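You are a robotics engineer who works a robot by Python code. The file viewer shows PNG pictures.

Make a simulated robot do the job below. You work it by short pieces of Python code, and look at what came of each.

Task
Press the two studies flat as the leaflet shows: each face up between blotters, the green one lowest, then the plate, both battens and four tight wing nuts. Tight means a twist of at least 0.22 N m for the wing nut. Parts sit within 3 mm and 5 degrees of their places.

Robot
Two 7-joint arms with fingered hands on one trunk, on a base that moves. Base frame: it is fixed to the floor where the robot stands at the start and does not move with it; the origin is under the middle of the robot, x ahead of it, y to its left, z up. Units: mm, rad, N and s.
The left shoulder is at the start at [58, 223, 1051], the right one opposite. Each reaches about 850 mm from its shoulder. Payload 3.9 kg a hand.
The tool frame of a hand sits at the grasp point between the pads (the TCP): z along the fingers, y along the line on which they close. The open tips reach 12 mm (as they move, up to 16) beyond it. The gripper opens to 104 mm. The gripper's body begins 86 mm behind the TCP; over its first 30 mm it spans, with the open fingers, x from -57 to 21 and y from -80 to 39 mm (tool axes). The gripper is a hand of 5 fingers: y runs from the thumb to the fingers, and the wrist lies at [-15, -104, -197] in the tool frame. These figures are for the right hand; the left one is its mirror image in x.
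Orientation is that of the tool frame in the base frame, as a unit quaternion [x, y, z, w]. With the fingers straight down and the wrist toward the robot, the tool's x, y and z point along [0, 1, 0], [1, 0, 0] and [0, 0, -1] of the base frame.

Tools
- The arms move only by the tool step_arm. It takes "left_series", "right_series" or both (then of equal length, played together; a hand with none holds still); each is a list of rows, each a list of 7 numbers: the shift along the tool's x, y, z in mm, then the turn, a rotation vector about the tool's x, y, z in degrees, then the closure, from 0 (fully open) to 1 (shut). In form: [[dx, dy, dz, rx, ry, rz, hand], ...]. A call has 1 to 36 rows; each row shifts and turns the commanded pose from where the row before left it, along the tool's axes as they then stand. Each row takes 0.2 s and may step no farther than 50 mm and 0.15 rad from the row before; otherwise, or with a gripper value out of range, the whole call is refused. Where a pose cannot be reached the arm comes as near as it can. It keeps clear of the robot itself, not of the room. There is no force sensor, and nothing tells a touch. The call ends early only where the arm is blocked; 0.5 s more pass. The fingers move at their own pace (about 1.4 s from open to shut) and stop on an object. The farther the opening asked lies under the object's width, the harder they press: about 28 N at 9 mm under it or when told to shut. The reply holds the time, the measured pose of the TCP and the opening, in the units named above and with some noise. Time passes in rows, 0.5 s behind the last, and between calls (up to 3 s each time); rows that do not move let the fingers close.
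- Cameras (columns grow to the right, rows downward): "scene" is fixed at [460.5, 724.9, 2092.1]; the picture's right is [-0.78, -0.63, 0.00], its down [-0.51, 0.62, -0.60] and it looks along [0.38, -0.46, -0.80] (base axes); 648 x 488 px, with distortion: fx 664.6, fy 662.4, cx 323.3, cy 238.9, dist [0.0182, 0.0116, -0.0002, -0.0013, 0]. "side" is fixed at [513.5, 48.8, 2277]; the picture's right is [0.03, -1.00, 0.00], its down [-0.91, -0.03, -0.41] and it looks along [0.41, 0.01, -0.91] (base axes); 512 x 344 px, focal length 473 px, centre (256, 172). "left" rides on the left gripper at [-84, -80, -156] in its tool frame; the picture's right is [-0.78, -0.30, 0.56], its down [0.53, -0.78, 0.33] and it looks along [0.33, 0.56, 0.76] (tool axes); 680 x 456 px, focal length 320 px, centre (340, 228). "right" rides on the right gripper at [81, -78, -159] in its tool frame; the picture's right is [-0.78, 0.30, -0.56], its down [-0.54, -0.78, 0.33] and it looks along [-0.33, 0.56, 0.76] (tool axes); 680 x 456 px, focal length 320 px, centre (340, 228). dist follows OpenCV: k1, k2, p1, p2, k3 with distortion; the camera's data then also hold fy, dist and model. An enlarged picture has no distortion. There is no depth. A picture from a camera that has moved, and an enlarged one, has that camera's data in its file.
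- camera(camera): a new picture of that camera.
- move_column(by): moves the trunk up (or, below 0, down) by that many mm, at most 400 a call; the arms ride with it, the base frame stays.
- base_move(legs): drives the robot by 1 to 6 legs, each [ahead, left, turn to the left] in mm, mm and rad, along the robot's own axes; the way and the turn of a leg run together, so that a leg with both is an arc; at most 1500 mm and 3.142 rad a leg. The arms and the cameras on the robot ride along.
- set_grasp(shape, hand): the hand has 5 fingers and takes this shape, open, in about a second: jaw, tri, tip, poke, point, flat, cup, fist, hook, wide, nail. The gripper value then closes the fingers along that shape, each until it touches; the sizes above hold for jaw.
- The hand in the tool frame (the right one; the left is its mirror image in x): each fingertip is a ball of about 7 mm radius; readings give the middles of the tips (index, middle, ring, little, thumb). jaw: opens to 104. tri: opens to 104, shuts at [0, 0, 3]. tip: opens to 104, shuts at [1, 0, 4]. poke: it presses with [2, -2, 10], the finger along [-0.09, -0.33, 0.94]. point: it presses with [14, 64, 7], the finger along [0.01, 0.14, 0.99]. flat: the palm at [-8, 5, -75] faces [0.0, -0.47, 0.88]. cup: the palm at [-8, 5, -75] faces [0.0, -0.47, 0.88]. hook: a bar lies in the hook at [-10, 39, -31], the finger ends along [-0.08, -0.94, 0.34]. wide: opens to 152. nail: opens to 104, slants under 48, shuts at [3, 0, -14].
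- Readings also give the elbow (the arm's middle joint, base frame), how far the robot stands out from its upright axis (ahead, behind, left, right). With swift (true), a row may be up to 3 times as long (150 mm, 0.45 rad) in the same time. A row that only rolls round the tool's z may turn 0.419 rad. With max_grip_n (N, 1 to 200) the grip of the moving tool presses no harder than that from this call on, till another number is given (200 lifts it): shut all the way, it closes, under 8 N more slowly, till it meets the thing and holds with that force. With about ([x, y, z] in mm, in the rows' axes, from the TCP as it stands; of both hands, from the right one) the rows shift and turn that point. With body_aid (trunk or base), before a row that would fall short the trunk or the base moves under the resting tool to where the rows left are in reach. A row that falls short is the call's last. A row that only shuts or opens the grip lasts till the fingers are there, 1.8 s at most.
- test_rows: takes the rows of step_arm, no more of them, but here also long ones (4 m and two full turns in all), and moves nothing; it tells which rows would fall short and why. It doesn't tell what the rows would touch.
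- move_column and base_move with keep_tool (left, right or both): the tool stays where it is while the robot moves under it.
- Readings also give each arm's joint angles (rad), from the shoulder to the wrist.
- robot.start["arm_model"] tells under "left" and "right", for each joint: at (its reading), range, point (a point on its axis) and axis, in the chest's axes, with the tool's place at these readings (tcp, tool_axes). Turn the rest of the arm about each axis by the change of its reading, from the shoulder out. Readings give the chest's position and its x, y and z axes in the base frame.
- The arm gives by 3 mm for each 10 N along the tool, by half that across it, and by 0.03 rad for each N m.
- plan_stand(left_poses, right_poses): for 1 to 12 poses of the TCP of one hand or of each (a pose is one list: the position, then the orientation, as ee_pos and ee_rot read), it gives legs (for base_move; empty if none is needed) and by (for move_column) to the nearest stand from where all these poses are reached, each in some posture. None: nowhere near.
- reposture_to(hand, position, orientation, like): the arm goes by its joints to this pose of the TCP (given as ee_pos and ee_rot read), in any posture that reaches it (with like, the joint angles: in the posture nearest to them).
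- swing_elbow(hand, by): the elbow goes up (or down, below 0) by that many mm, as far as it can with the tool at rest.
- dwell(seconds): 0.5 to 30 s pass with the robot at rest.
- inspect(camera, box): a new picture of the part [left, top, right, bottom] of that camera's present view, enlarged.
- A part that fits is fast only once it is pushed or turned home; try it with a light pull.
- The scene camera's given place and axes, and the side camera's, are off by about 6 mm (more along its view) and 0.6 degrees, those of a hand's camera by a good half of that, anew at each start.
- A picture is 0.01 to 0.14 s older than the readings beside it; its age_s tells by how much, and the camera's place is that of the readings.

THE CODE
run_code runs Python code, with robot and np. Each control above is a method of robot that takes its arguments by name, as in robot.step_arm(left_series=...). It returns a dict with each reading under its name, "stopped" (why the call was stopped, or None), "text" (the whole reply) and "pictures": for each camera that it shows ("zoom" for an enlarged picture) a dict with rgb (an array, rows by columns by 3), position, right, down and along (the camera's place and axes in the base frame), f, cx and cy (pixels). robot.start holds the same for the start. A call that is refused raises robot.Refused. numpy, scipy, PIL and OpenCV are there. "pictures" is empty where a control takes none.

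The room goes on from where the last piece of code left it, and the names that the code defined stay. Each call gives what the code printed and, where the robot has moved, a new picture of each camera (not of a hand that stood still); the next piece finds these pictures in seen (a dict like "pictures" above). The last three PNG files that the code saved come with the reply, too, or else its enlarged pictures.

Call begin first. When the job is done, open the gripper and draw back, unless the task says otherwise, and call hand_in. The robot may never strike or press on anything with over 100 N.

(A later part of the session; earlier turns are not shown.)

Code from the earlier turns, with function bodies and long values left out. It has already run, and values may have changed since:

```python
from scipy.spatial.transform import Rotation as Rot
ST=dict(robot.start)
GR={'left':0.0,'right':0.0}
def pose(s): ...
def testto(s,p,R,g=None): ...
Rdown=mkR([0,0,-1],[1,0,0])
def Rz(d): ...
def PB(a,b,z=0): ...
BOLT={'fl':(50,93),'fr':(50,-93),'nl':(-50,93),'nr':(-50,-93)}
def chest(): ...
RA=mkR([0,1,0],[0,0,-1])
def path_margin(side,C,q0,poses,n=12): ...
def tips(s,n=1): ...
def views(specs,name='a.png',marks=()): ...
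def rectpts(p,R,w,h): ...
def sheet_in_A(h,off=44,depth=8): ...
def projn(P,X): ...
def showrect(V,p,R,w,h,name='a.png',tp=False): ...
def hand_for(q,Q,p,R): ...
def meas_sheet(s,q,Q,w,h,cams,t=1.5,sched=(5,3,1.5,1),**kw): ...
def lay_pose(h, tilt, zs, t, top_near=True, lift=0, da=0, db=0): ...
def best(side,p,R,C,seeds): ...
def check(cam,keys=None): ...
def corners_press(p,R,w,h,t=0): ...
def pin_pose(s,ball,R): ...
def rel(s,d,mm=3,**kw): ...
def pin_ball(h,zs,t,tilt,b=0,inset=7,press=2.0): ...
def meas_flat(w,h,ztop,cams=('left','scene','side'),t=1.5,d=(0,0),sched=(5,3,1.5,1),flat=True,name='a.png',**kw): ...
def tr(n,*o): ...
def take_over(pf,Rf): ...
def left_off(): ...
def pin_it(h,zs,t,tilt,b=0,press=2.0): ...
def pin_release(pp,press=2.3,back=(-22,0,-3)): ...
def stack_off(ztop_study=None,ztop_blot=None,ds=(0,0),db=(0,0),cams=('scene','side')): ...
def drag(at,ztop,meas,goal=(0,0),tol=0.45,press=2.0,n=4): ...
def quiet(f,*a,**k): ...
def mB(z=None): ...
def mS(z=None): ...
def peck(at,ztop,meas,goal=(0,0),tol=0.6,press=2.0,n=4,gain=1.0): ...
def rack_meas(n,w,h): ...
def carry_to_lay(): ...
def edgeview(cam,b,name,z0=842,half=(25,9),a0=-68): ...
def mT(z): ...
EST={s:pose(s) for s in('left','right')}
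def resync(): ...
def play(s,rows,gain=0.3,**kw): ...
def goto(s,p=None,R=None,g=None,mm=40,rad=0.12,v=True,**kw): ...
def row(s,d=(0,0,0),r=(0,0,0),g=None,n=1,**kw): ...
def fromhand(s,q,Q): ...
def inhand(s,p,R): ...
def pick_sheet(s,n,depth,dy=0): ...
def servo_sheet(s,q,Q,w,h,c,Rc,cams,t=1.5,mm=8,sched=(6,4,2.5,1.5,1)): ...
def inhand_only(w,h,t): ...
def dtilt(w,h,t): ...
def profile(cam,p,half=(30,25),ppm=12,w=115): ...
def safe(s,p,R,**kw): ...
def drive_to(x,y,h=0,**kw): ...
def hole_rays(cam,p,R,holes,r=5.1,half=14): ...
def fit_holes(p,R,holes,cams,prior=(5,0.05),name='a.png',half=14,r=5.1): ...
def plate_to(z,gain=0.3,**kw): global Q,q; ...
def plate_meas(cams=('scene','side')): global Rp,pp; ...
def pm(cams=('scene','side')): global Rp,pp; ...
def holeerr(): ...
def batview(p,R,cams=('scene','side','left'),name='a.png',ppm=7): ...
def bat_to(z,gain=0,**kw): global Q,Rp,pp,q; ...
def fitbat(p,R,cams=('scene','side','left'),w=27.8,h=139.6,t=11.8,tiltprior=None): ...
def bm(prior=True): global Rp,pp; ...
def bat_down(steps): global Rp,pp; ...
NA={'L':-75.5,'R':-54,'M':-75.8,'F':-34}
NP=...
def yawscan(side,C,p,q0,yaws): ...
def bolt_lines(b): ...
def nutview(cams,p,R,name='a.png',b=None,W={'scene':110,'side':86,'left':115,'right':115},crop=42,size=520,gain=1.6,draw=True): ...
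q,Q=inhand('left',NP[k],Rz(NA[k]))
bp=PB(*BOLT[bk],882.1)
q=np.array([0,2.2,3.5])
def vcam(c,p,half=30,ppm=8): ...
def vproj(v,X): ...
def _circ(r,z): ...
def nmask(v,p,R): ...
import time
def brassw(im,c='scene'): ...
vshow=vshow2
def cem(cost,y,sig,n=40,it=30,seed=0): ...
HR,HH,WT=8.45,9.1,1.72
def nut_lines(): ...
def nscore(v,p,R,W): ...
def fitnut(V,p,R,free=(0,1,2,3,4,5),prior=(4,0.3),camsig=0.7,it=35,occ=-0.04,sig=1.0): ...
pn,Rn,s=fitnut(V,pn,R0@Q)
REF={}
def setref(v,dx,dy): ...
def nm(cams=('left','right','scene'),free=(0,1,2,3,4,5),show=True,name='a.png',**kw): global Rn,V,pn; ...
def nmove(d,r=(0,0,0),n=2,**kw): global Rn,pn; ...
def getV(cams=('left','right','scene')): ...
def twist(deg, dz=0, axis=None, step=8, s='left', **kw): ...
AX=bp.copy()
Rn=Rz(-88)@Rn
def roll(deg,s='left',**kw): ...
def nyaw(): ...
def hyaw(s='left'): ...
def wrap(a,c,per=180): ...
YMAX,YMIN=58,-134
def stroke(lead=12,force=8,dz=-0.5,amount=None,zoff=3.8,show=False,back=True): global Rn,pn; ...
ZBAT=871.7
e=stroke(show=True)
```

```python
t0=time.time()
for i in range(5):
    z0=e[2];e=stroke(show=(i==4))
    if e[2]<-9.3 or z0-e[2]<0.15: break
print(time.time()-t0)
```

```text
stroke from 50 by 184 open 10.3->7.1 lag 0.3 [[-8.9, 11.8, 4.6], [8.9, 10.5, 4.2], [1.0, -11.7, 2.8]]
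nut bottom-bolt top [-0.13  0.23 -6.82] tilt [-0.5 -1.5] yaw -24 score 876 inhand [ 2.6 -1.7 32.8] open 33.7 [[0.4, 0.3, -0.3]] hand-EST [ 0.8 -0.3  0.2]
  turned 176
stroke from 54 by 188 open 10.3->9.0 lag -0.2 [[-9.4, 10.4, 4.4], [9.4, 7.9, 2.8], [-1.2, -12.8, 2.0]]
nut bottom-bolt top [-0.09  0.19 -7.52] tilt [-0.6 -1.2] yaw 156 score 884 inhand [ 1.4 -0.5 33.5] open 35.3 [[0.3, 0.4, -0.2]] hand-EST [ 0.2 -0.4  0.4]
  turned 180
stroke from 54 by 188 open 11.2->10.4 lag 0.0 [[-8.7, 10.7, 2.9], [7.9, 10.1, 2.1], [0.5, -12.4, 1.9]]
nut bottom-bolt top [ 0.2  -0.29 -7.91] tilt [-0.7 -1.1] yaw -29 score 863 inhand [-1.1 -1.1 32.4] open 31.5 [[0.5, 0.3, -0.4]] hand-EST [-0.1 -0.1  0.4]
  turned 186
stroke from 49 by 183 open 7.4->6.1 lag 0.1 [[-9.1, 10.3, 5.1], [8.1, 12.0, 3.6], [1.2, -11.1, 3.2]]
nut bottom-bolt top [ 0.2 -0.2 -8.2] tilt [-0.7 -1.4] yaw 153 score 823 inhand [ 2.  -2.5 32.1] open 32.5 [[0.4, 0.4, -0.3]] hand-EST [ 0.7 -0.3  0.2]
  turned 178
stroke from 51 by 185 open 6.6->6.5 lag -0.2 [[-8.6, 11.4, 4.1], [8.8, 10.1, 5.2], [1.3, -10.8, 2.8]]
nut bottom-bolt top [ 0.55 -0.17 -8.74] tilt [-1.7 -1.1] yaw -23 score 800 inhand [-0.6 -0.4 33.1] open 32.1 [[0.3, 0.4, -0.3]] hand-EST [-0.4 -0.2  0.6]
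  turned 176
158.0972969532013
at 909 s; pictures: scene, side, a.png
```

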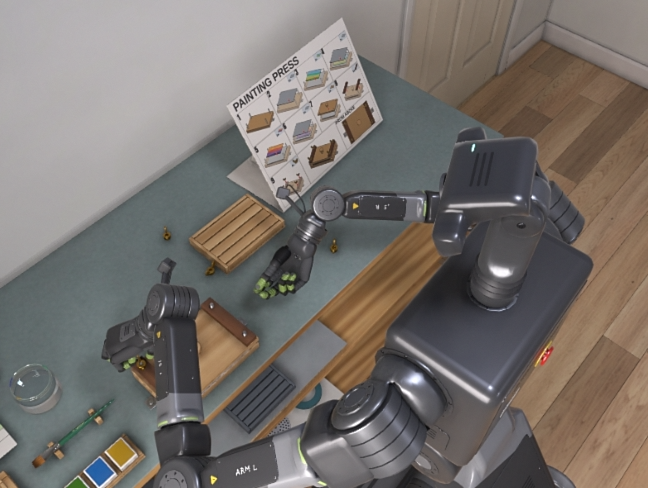

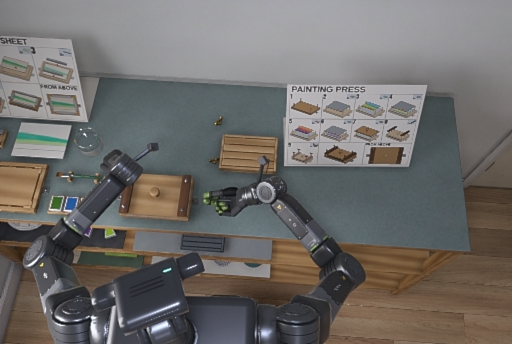

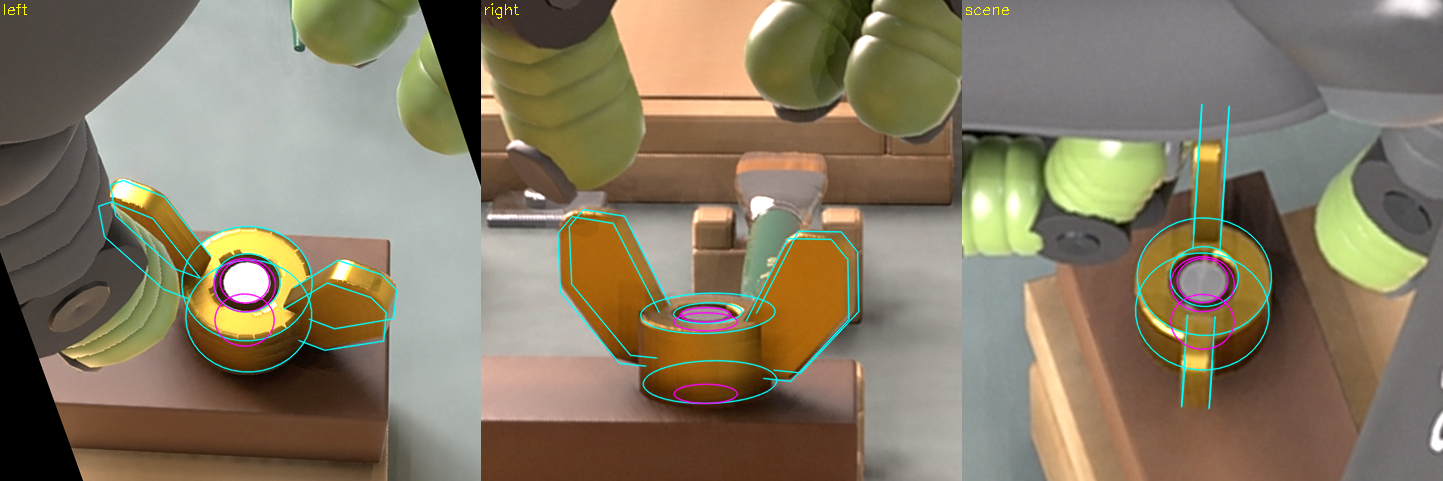

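```python
NST={'fl':(pn.copy(),nyaw())}
row('left',d=(0,0,70),n=3)
safe('left',np.array([1080,480,1040.]),Rz(14)@Rdown)
safe('right',np.array([960,170,1060.]),RA)
drive_to(598,15,0)
k='M';RhN=Rz(NA[k]+90)@Rdown
print(testto('left',NP[k]+[0,0,3],RhN)[:600])
print(path_margin('left',chest(),ST['left_joint angles'],[(NP[k]+[0,0,100],RhN),(NP[k]+[0,0,3],RhN)]))
```

```text
left at [1079.8  480.7 1040. ] err [-0.2  0.7  0. ] rot [ 0.2 -0.1 -0. ] open 32.1
right at [ 958.1  169.8 1060.8] err [-1.9 -0.2  0.8] rot [0.2 0.  0.2] open 6.4
robot [598.3, 11.5, 0.002] chest [568.9, 11.0, 1256.1]
every row is in reach
left fingertips at the last pose, as now bent (base frame): [[1229.0, 216.0, 830.0], [1226.0, 234.0, 830.0], [1192.0, 242.0, 890.0], [1188.0, 253.0, 896.0], [1182.0, 213.0, 831.0]]
[(0.35, [0.9, 0.5, -0.8, 1.4, 0.4, -1.3, 0.9], [847.0, 368.0, 1079.0]), (0.68, [0.8, 0.4, -0.9, 1.2, 0.3, -1.1, 0.9], [833.0, 350.0, 1050.0])]
at 915 s; pictures: scene, right, left, side
```

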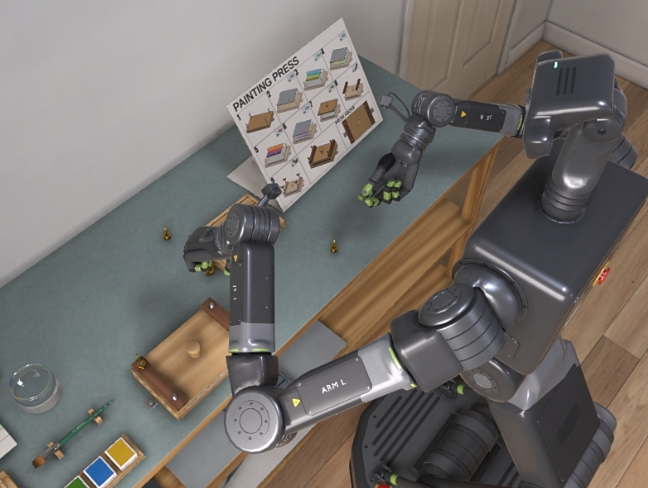

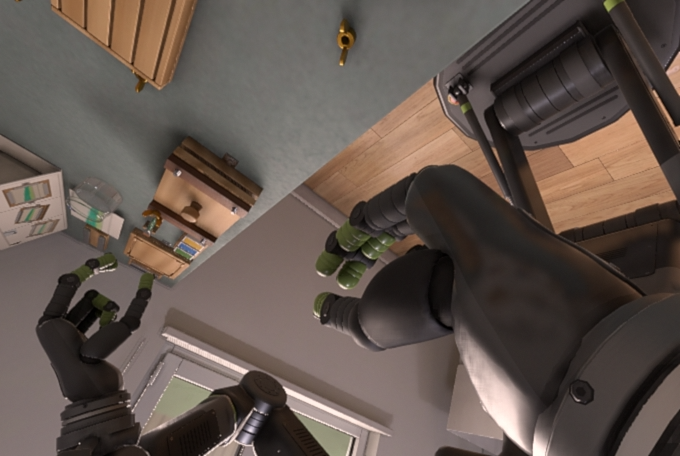

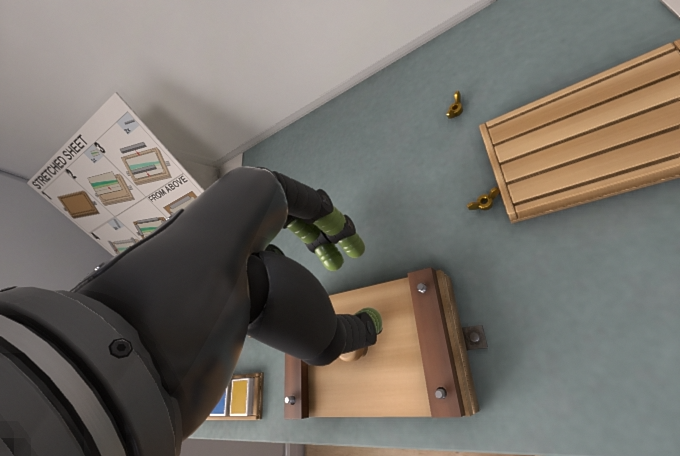

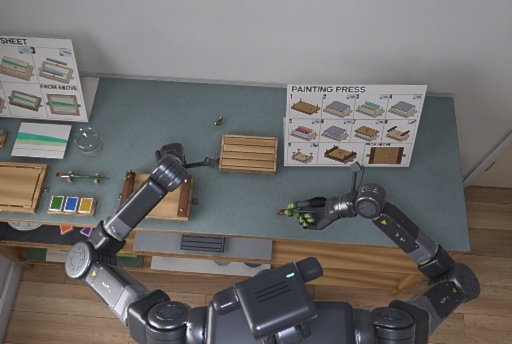

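```python
safe('left',NP[k]+[0,0,130],RhN,g=0.73)
tgt=NP[k]-RhN@[0,1.2,0];tgt[2]=833.6
safe('left',tgt+[0,1,30],RhN,mm=20)
print(tips('left').round(1))
views([('scene',NP[k],110),('side',NP[k],86),('left',NP[k],200)],marks=[NP[k],np.array([1182,200,845.]),np.array([1229,199,845.])])
```

```text
left at [1206.   218.8  960.3] err [1.25 0.3  0.3 ] rot [ 0.2  0.  -0.1] open 28.0
left at [1203.5  219.5  863.4] err [-0.09  0.29 -0.2 ] rot [ 0.2  0.  -0.1] open 28.0
[[1226.1  216.1  859.2]
 [1222.9  232.7  859.9]
 [1191.5  242.1  919. ]
 [1186.6  253.3  925.1]
 [1182.2  214.2  861.1]]
at 919 s; pictures: scene, left, side, a.png
```

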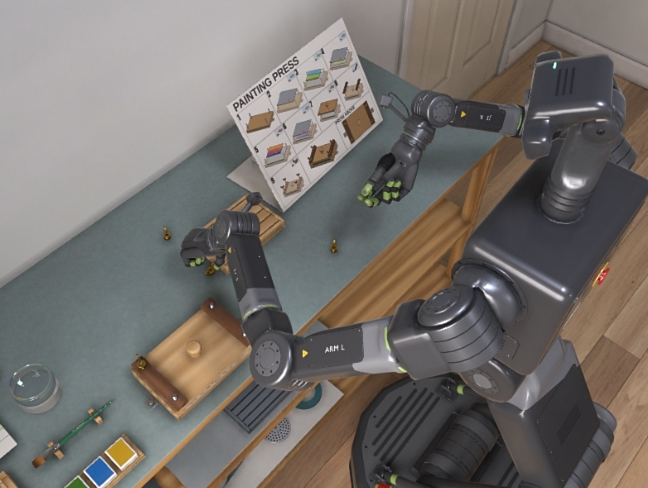

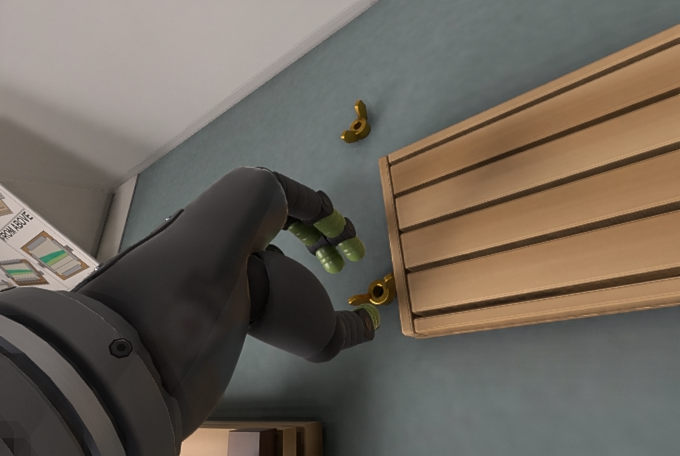

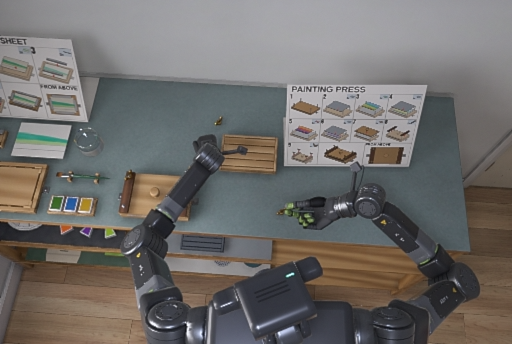

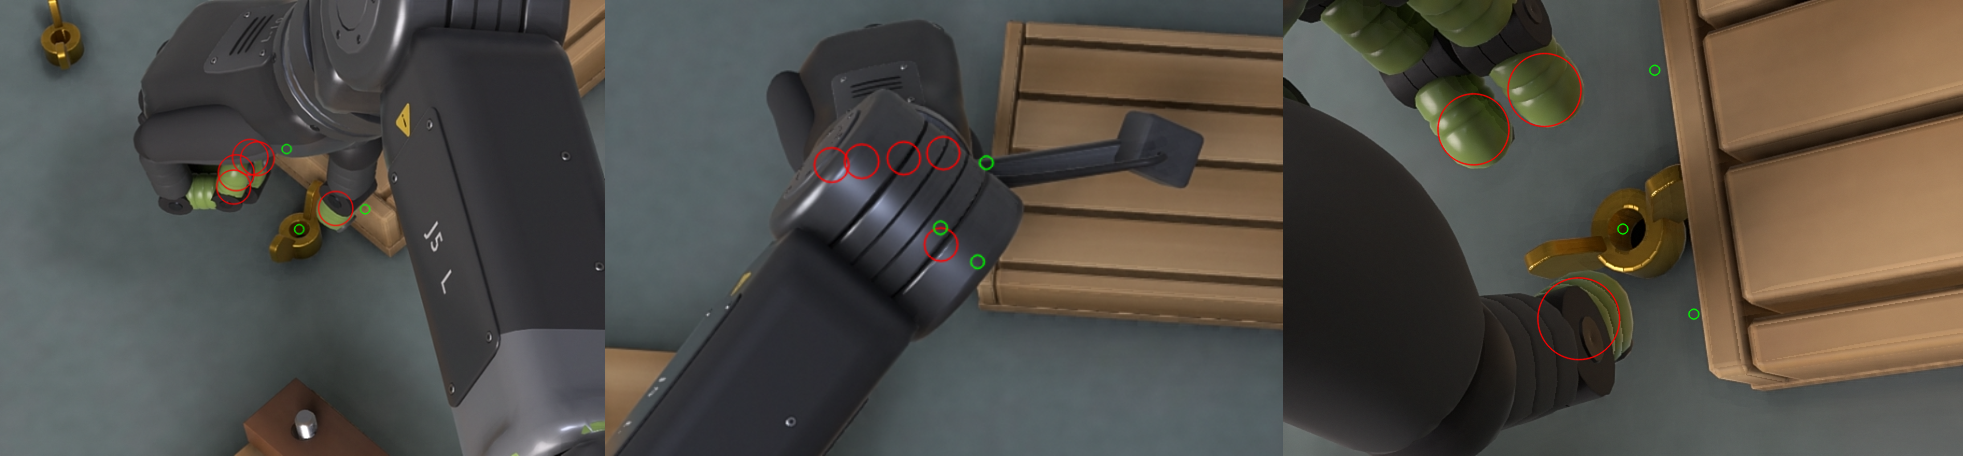

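```python
def picknut(k,R,tgt,away=(0,0,0),force=8):
    global q,Q,pn,Rn
    goto('left',tgt+[0,0,12],R,mm=8)
    goto('left',tgt,R,mm=4)
    row('left',g=1.0,n=1,max_grip_n=force,gain=0);row('left',n=2,gain=0);print(ST['left_opening'],ST['left_fingertips'])
    q=np.array([0.3,0.8,4.3]);Q=EST['left'][1].T@Rz(NA[k])
    row('left',d=np.array(away)+[0,0,3],n=1,gain=0);row('left',d=(0,0,32),n=4);print(ST['left_opening'],ST['left_fingertips'])
    p0,R0=pose('left');V=[vcam('left',p0+R0@q)]
    pn,Rn,s=fitnut(V,p0+R0@q,R0@Q,prior=(1.5,0.15));q,Q=R0.T@(pn-p0),R0.T@Rn
    print('score',s,'q',q,'tilt',np.degrees(Rn[:2,2]));vshow(V,pn,Rn)
picknut('M',RhN,tgt+[0,0.7,0],away=(0,3,0))
```

```text
left at [1202.9  219.2  845.8] err [-0.69  0.29  0.2 ] rot [ 0.2  0.  -0.1] open 28.0
left at [1203.2  218.9  834.6] err [-0.39 -0.01  1.  ] rot [-0.1 -0.2  0.4] open 28.0
8.8 [[-8.8, 14.2, 4.2], [8.4, 10.8, 2.5], [26.0, -6.3, -65.2], [36.7, -4.9, -70.1], [-0.5, -11.0, 2.5]]
4.1 [[-9.8, 9.4, 4.9], [8.4, 7.1, 2.7], [25.3, -5.4, -64.7], [36.4, -6.4, -69.4], [0.5, -6.1, 2.1]]
score 53.95622910080634 q [-4.08  0.21  6.62] tilt [-15.13  11.11]
at 927 s; pictures: scene, right, left, side, a.png
```

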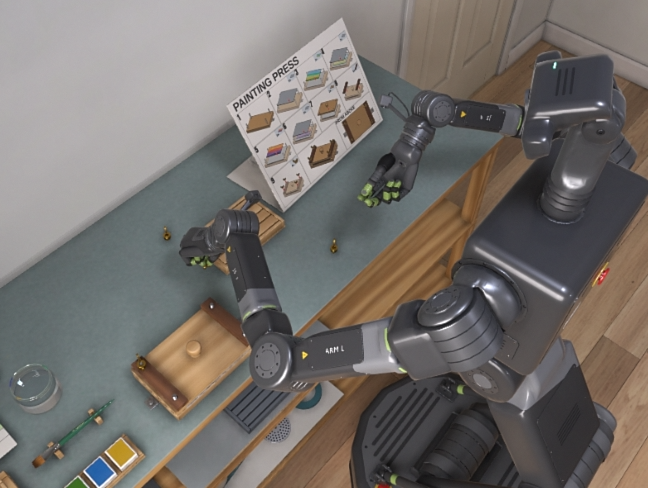

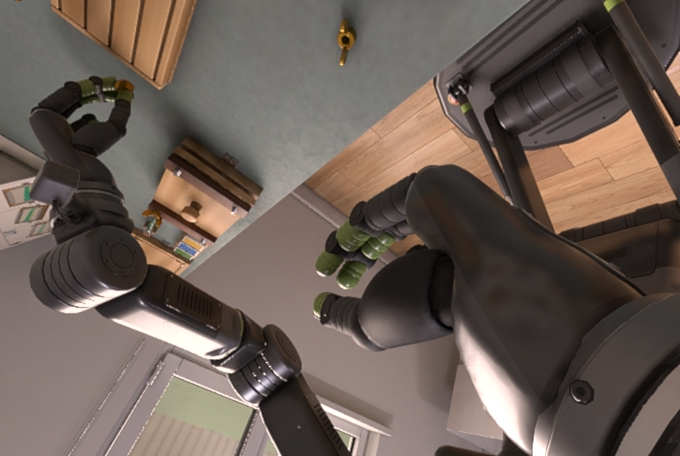

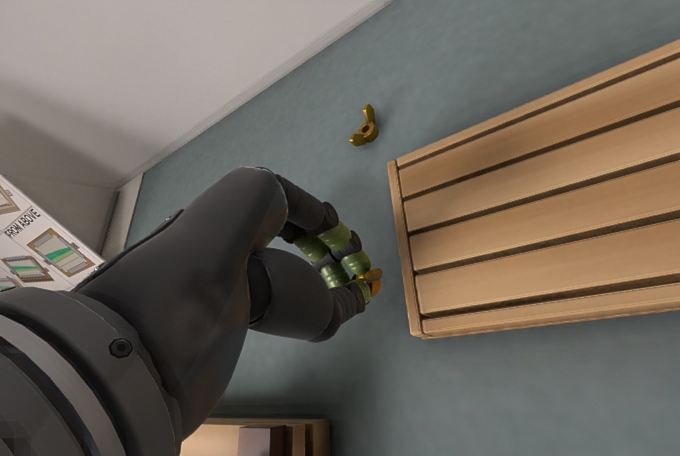

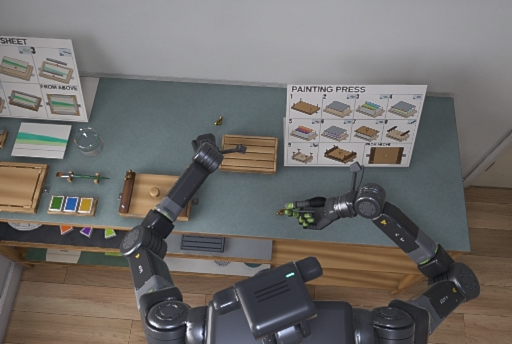

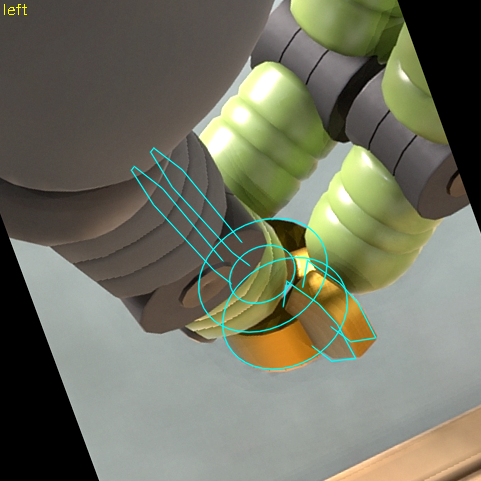

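```python
p0,R0=pose('left');c=p0+[0,0,-10]
V=[vcam(cc,c) for cc in('left','right','scene')]
pn,Rn,s=fitnut(V,c,Rz(NA['M']),prior=(6,0.4),sig=2.5,it=50,camsig=1.5)
print(s,pn,R0.T@(pn-p0),np.degrees(Rn[:2,2]),nyaw(),[v['o2'].round(1) for v in V])
vshow(V,pn,Rn);vshow(V,None,None,name='b.png')
```

```text
260.4321931029431 [1205.41  219.32  861.87] [-3.08  1.65  7.75] [-21.72  15.1 ] -78.60827821862108 [array([-0.2, -1. , -0.6]), array([-1.5,  0.5, -0.2]), array([0., 0., 0.])]
at 927 s; pictures: a.png, b.png
```

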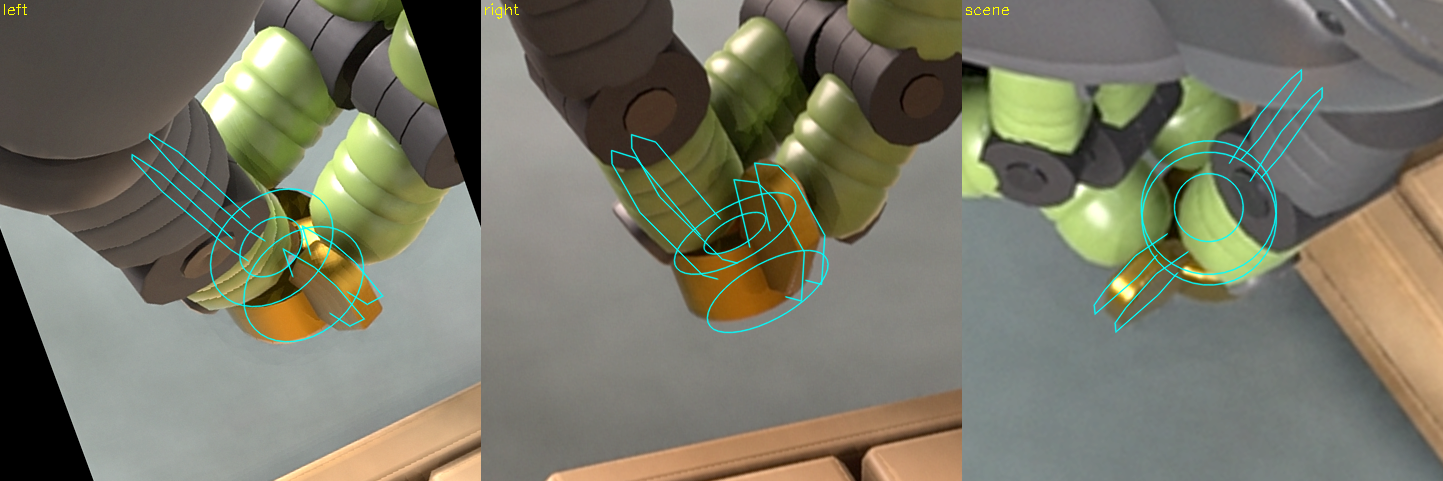

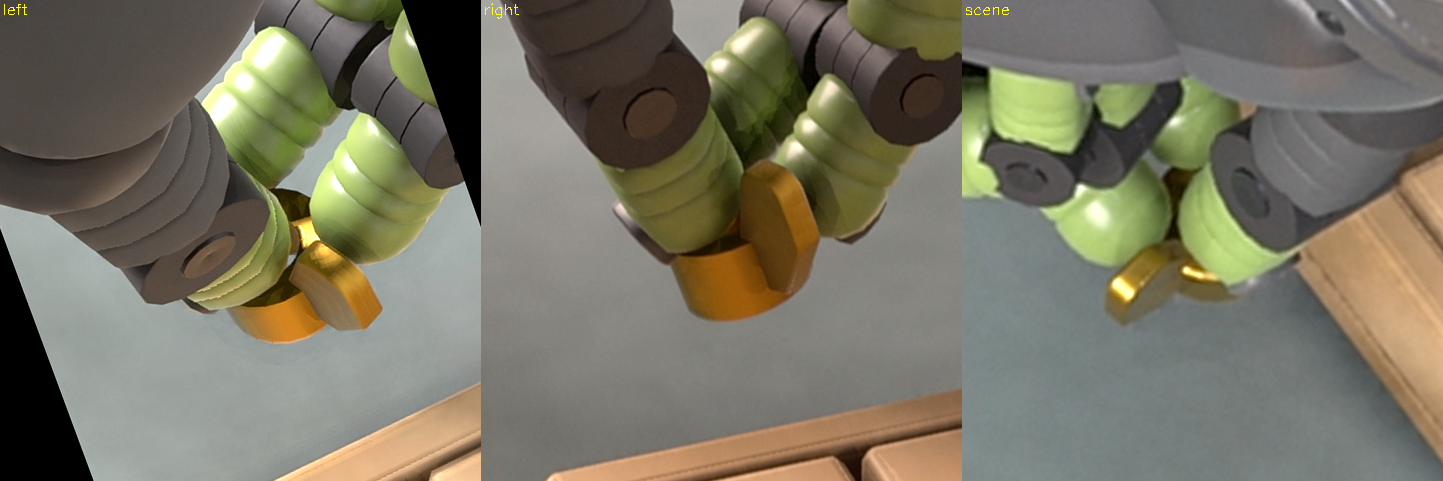

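```python
row('left',d=(0,18,-20),n=4,gain=0);print(ST['left_opening'])
p0,R0=pose('left');c=p0+[0,0,-10]
V=[vcam(cc,c) for cc in('left','right','scene')];vshow(V,None,None,name='b.png')
row('left',d=(0,0,-9),n=3,gain=0);print(ST['left_opening'],pose('left')[0])
row('left',g=0.88,n=2,gain=0);row('left',g=0.70,n=2,gain=0)
row('left',d=(0,0,30),n=3)
c=np.array([p0[0],p0[1],830]);V=[vcam(cc,c) for cc in('left','right','scene','side')]
pn,Rn,s=fitnut(V[:3],c,Rz(NA['M']),prior=(6,0.4),sig=2.5,it=50,camsig=1.2);print(s,pn,np.degrees(Rn[:2,2]),nyaw());vshow(V,pn,Rn)
```

```text
1.8
0.0 [1203.5  240.1  840.8]
761.2192323905201 [1204.4   236.81  831.  ] [3.04 5.46] -72.63952096274755
at 932 s; pictures: scene, left, side, b.png, a.png
```

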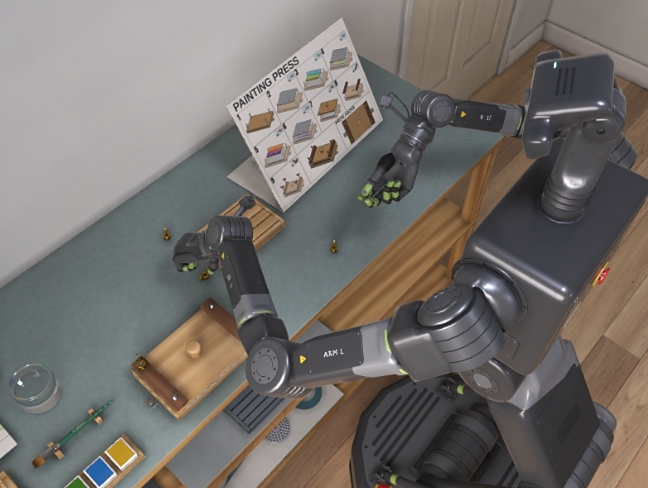

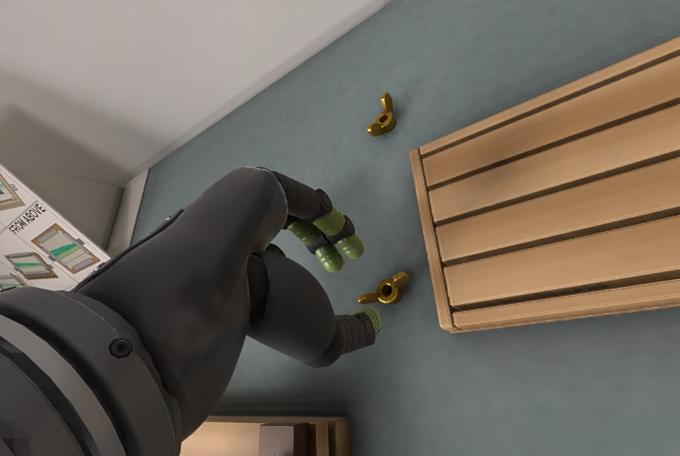

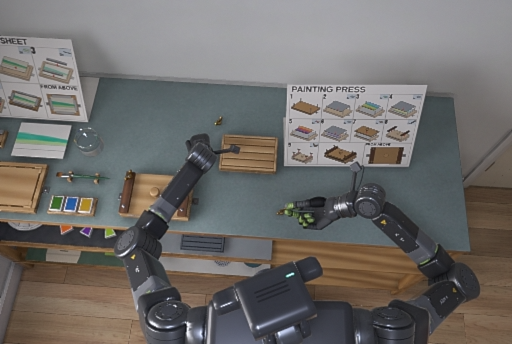

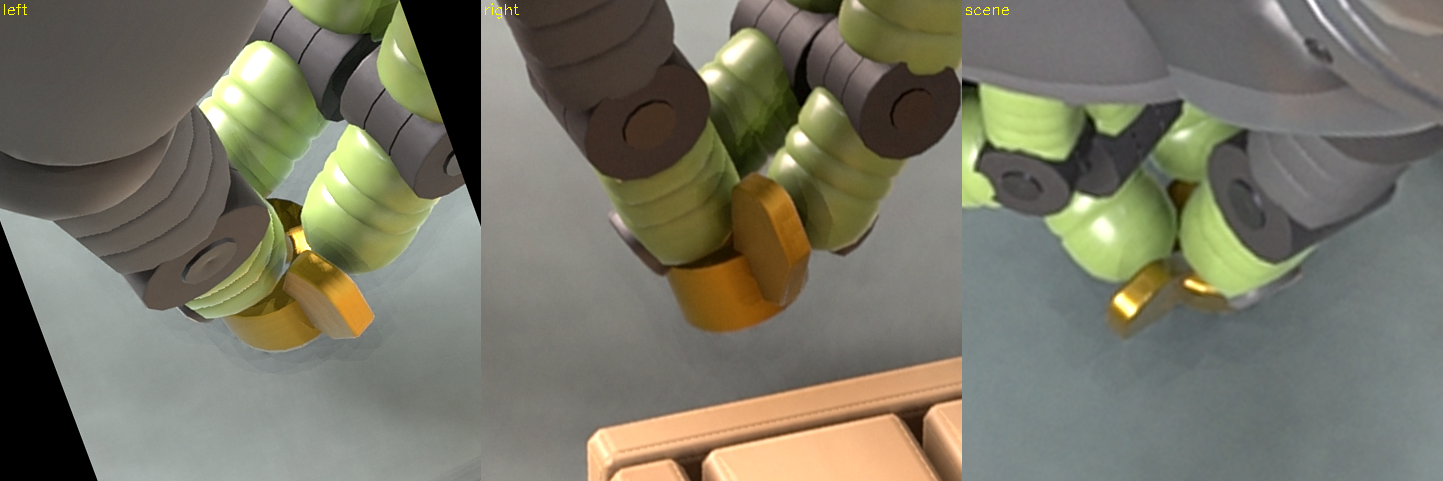

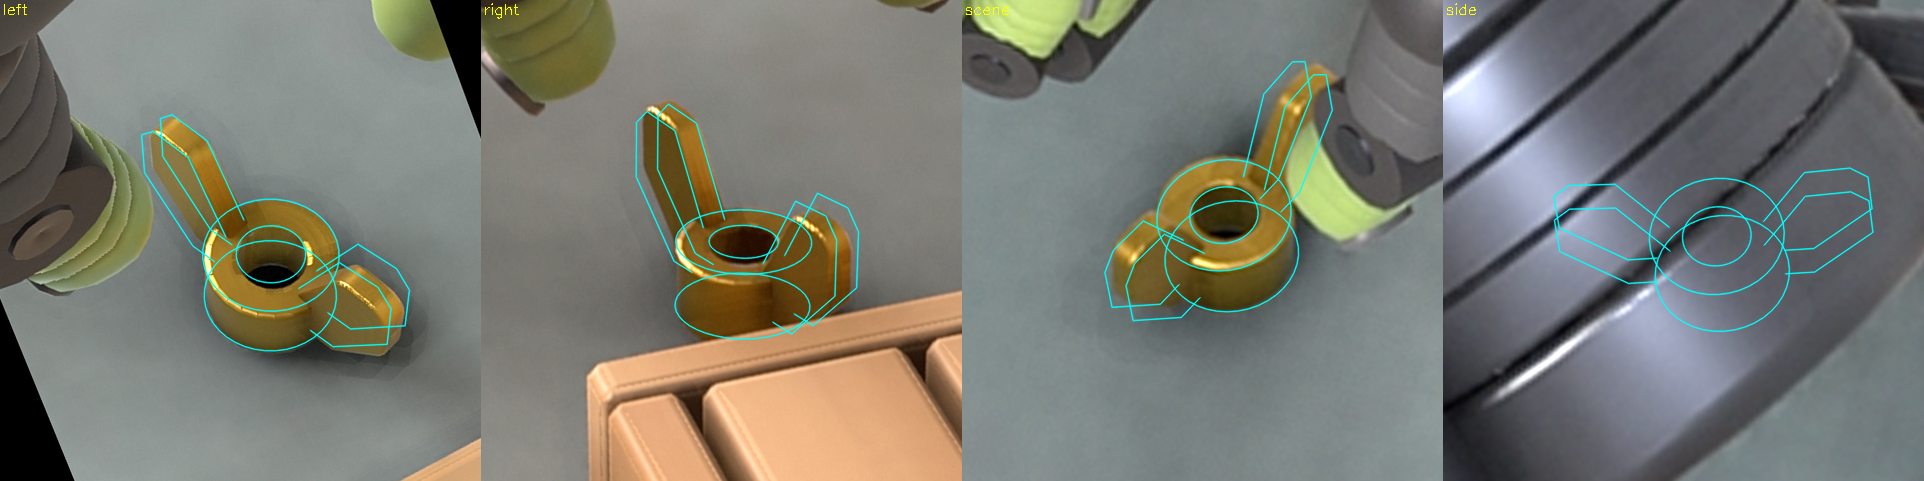

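```python
pn,Rn,s=fitnut([V[0],V[2]],np.array([1204.4,236.4,830]),Rz(-77),free=(0,1,5),prior=(6,0.4),sig=1.2,camsig=1.5);print(s,pn,nyaw())
NP['M']=pn.copy();NA['M']=nyaw();RhN=Rz(NA['M']+90)@Rdown
tgt=NP['M']-RhN@[0,1.2,0];tgt[2]=832.0
goto('left',tgt+[0,0,25],RhN,g=0.72)
picknut('M',RhN,tgt,force=6)
```

```text
459.62814883701554 [1205.17  236.49  830.  ] -79.47401285790926
left at [1203.8  237.1  857.8] err [-0.19  0.83  0.8 ] rot [-0.1 -0.1  0.2] open 27.5
left at [1203.6  237.   843.9] err [-0.39  0.73 -0.1 ] rot [-0.2 -0.1 -0.4] open 28.7
left at [1204.   236.   833.1] err [ 0.01 -0.27  1.1 ] rot [-0.1 -0.1 -0.4] open 28.7
6.4 [[-7.9, 12.0, 4.9], [8.9, 12.2, 4.2], [24.5, -6.4, -61.4], [35.9, -7.7, -65.9], [-0.4, -13.1, 4.0]]
8.1 [[-8.8, 11.1, 4.9], [9.2, 12.1, 3.7], [24.6, -3.8, -65.5], [37.1, -5.9, -70.0], [0.6, -12.1, 2.3]]
score 292.99778779282644 q [-1.14  2.53  3.9 ] tilt [ 2.19 -2.36]
at 939 s; pictures: scene, left, side, a.png
```

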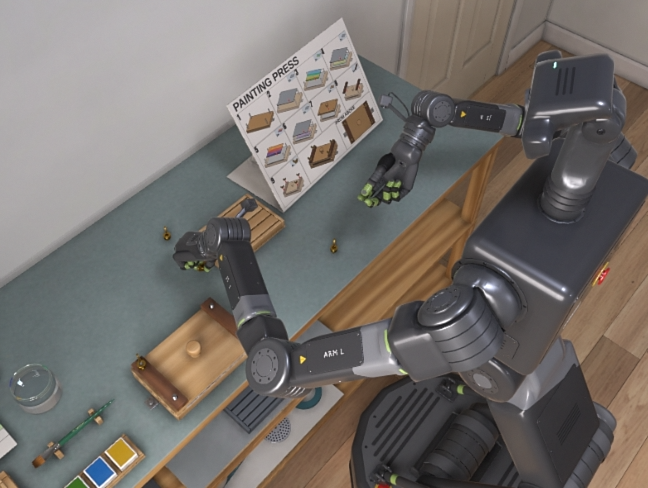

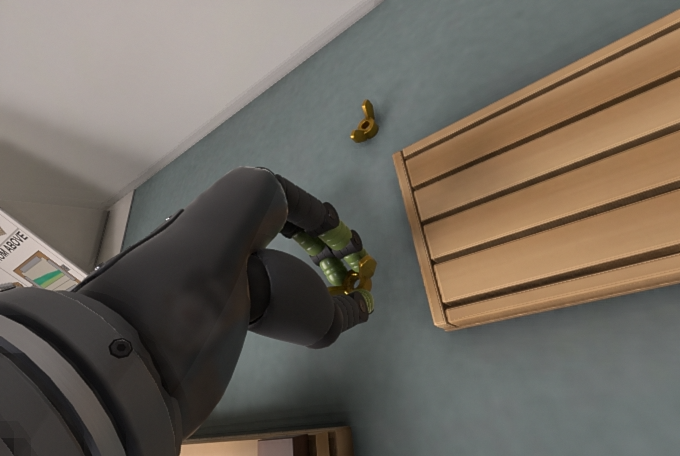

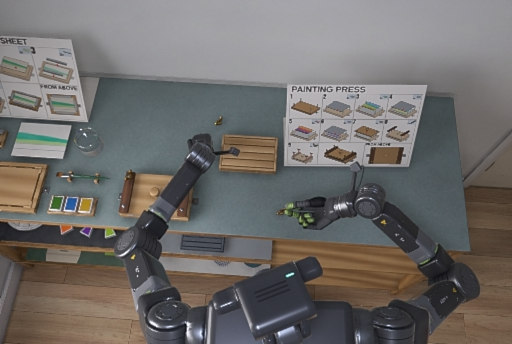

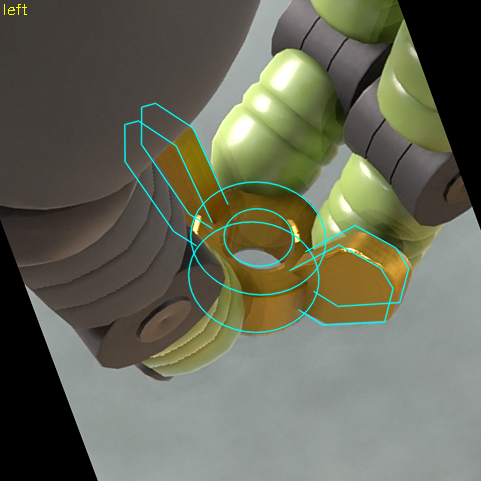

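```python
row('left',d=(0,0,70),n=4)
bk='fr';bp=PB(*BOLT[bk],882.1);AX=bp.copy();VC=bp+[0,0,10]
safe('right',np.array([1030,65,925.]),RA,mm=40)
REF.clear();v=vcam('right',VC)
RhS=Rz(50)@Rdown
safe('left',bp+[0,0,55],RhS,mm=25,rad=0.1)
safe('left',bp+[0,0,HH+12]-RhS@q,RhS,mm=12)
print(ST['left_joint angles'],ST["left joints allow a turn about the tool's z of"],ST['left_opening'])
pn,Rn=fromhand('left',q,Q);e=nm()
```

```text
right at [1027.4   68.3  926.4] err [-2.6  3.3  1.4] rot [ 0.3 -0.1  0.2] open 6.4
left at [1110.8  300.9  938.2] err [0.47 0.79 1.1 ] rot [ 0.1 -0.   0.6] open 8.0
left at [1106.8  298.6  905.2] err [-1.03 -0.31 -1.9 ] rot [0.  0.1 0. ] open 8.0
[0.679, 0.604, -0.763, 1.7, 0.223, -1.761, 1.44] [4.014, -1.745] 8.0
nut bottom-bolt top [-1.52 -0.4  11.14] tilt [ 3.4 -1.8] yaw -30 score 533 inhand [-1.4  2.3  2.9] open 8.0 [None] hand-EST [-0.7 -0.2 -1.3]
at 945 s; pictures: scene, right, left, side, a.png
```

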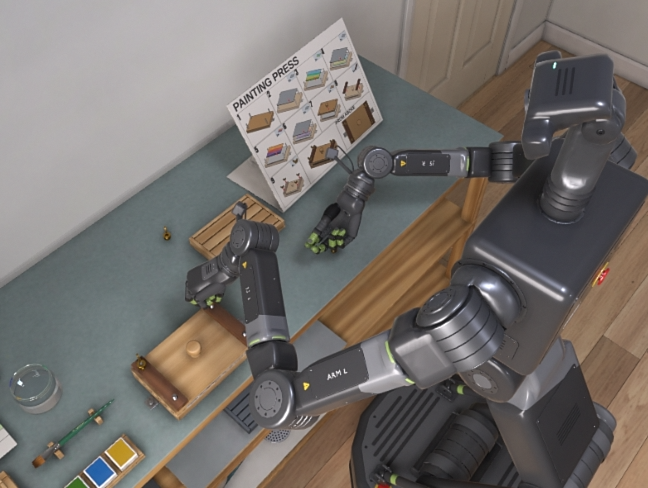

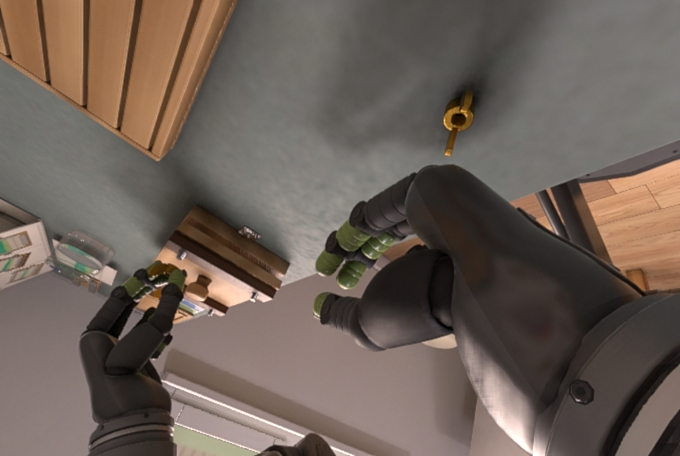

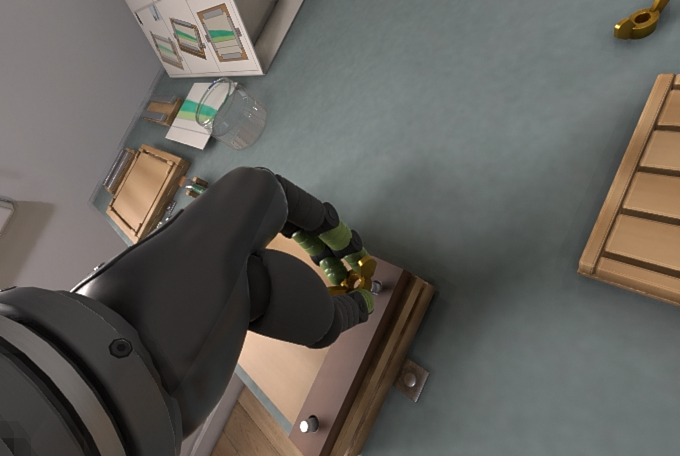

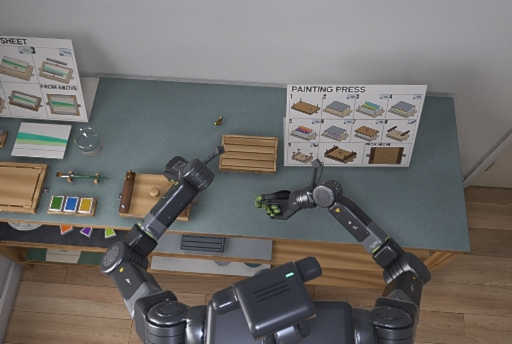

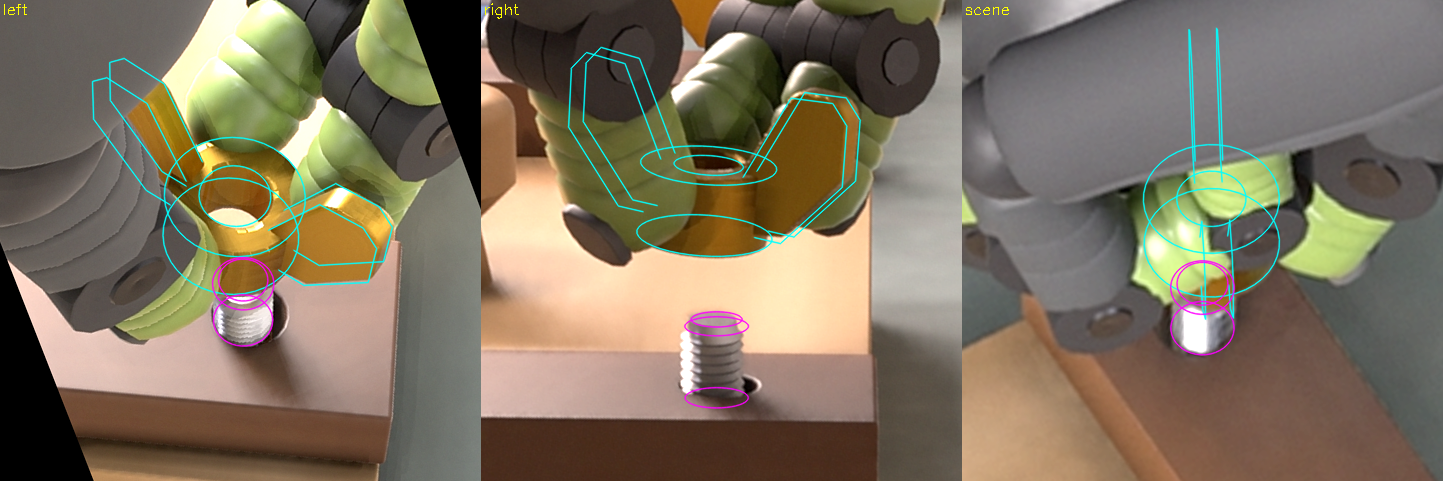

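```python
v=V[1];o=np.array([v['o2']@v['ex'],v['o2']@v['ey']]);print(o);REF.update(off=o+[-0.5,-0.2])
e=nm(show=False)
def nalign(h,k=0.7):
    global pn,Rn
    t=Rn[:,2];rv=np.degrees(np.cross(t,[0,0,1]))*k
    qq,QQ=inhand('left',pn,Rn);R1=Rot.from_rotvec(np.radians(rv)).as_matrix()@Rn
    ph,Rh=hand_for(qq,QQ,bp+[0,0,h]+HH*R1[:,2],R1);goto('left',ph,Rh,mm=4,rad=0.03,gain=0,v=False);pn,Rn=fromhand('left',qq,QQ)
nalign(2.5,k=0.6);e=nm()
```

```text
[-0.61  0.31]
nut bottom-bolt top [-1.71 -0.35 10.93] tilt [ 5.1 -1.1] yaw -28 score 483 inhand [-1.4  2.4  3.1] open 8.0 [[0.0, 0.0, 0.0]] hand-EST [-0.7 -0.2 -1.3]
nut bottom-bolt top [0.62 1.08 2.3 ] tilt [0.2 1.3] yaw -27 score 467 inhand [0.4 2.8 5.4] open 6.1 [[0.2, 0.1, -0.1]] hand-EST [ 0.7 -0.3  0.8]
at 946 s; pictures: scene, right, left, side, a.png
```

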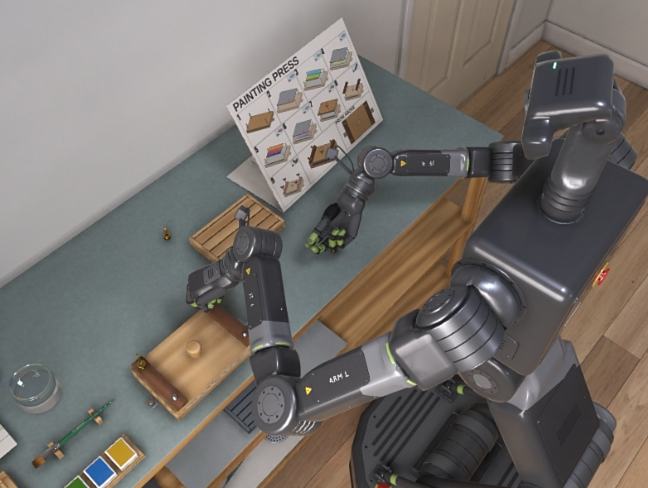

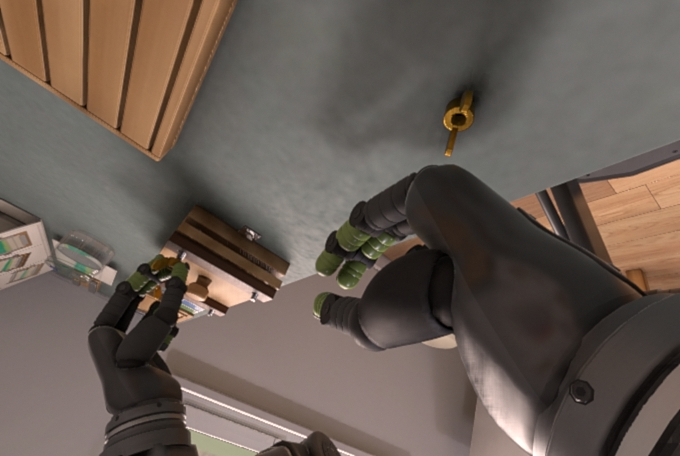

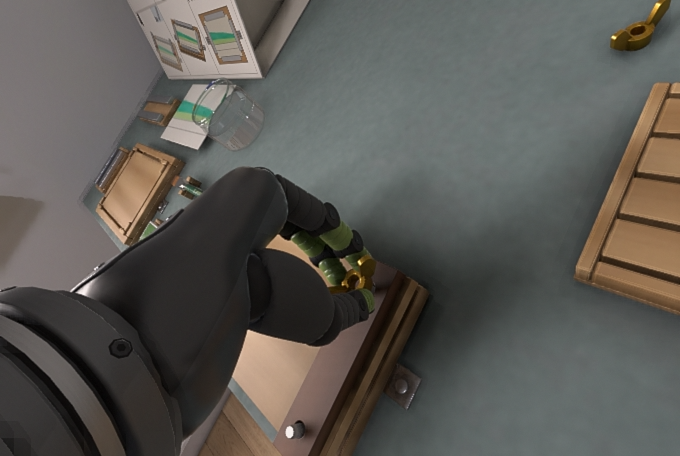

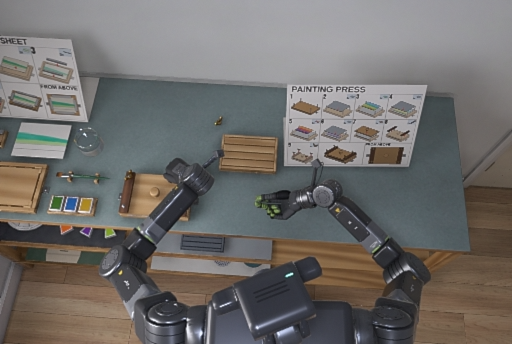

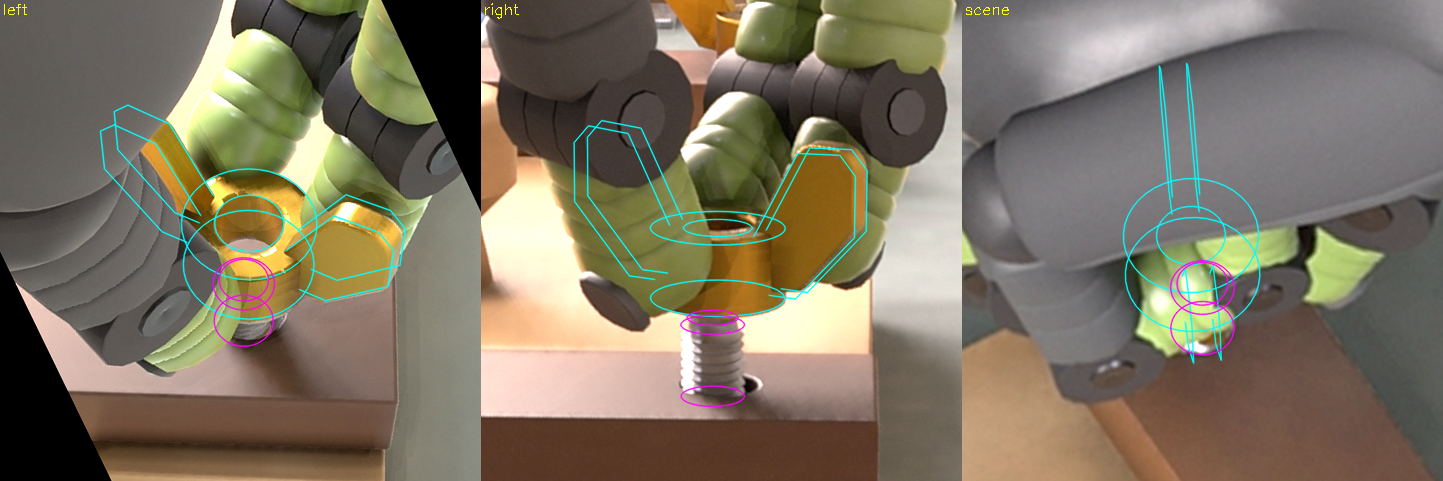

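```python
nmove([-0.55,-1.1,-1.0],n=2);e=nm(show=False)
nmove([-e[0]*0.7,-e[1]*0.7,-2.8],n=2);e=nm(name='b.png')
if e[2]<-0.8:
    nmove([0,0,-2.0],n=2);e=nm(show=False)
    nmove([0,0,-(4.9+e[2])],n=2);e=nm()
print(ST['left_fingertips'])
```

```text
nut bottom-bolt top [-0.29 -0.71  1.5 ] tilt [0.1 1. ] yaw -27 score 509 inhand [-0.   3.1  4.5] open 6.2 [[0.2, -0.0, -0.1]] hand-EST [-0.2 -1.   0.1]
nut bottom-bolt top [ 0.12 -1.42 -0.52] tilt [-2.4  1.6] yaw -33 score 462 inhand [-0.9  2.8  3.2] open 6.8 [[0.1, 0.0, -0.1]] hand-EST [-0.7 -1.3 -0.4]
[[-9.9, 9.4, 3.5], [10.3, 12.4, 3.5], [24.6, -3.8, -65.5], [37.1, -5.9, -70.0], [1.0, -11.8, 2.8]]
at 947 s; pictures: scene, left, side, b.png
```

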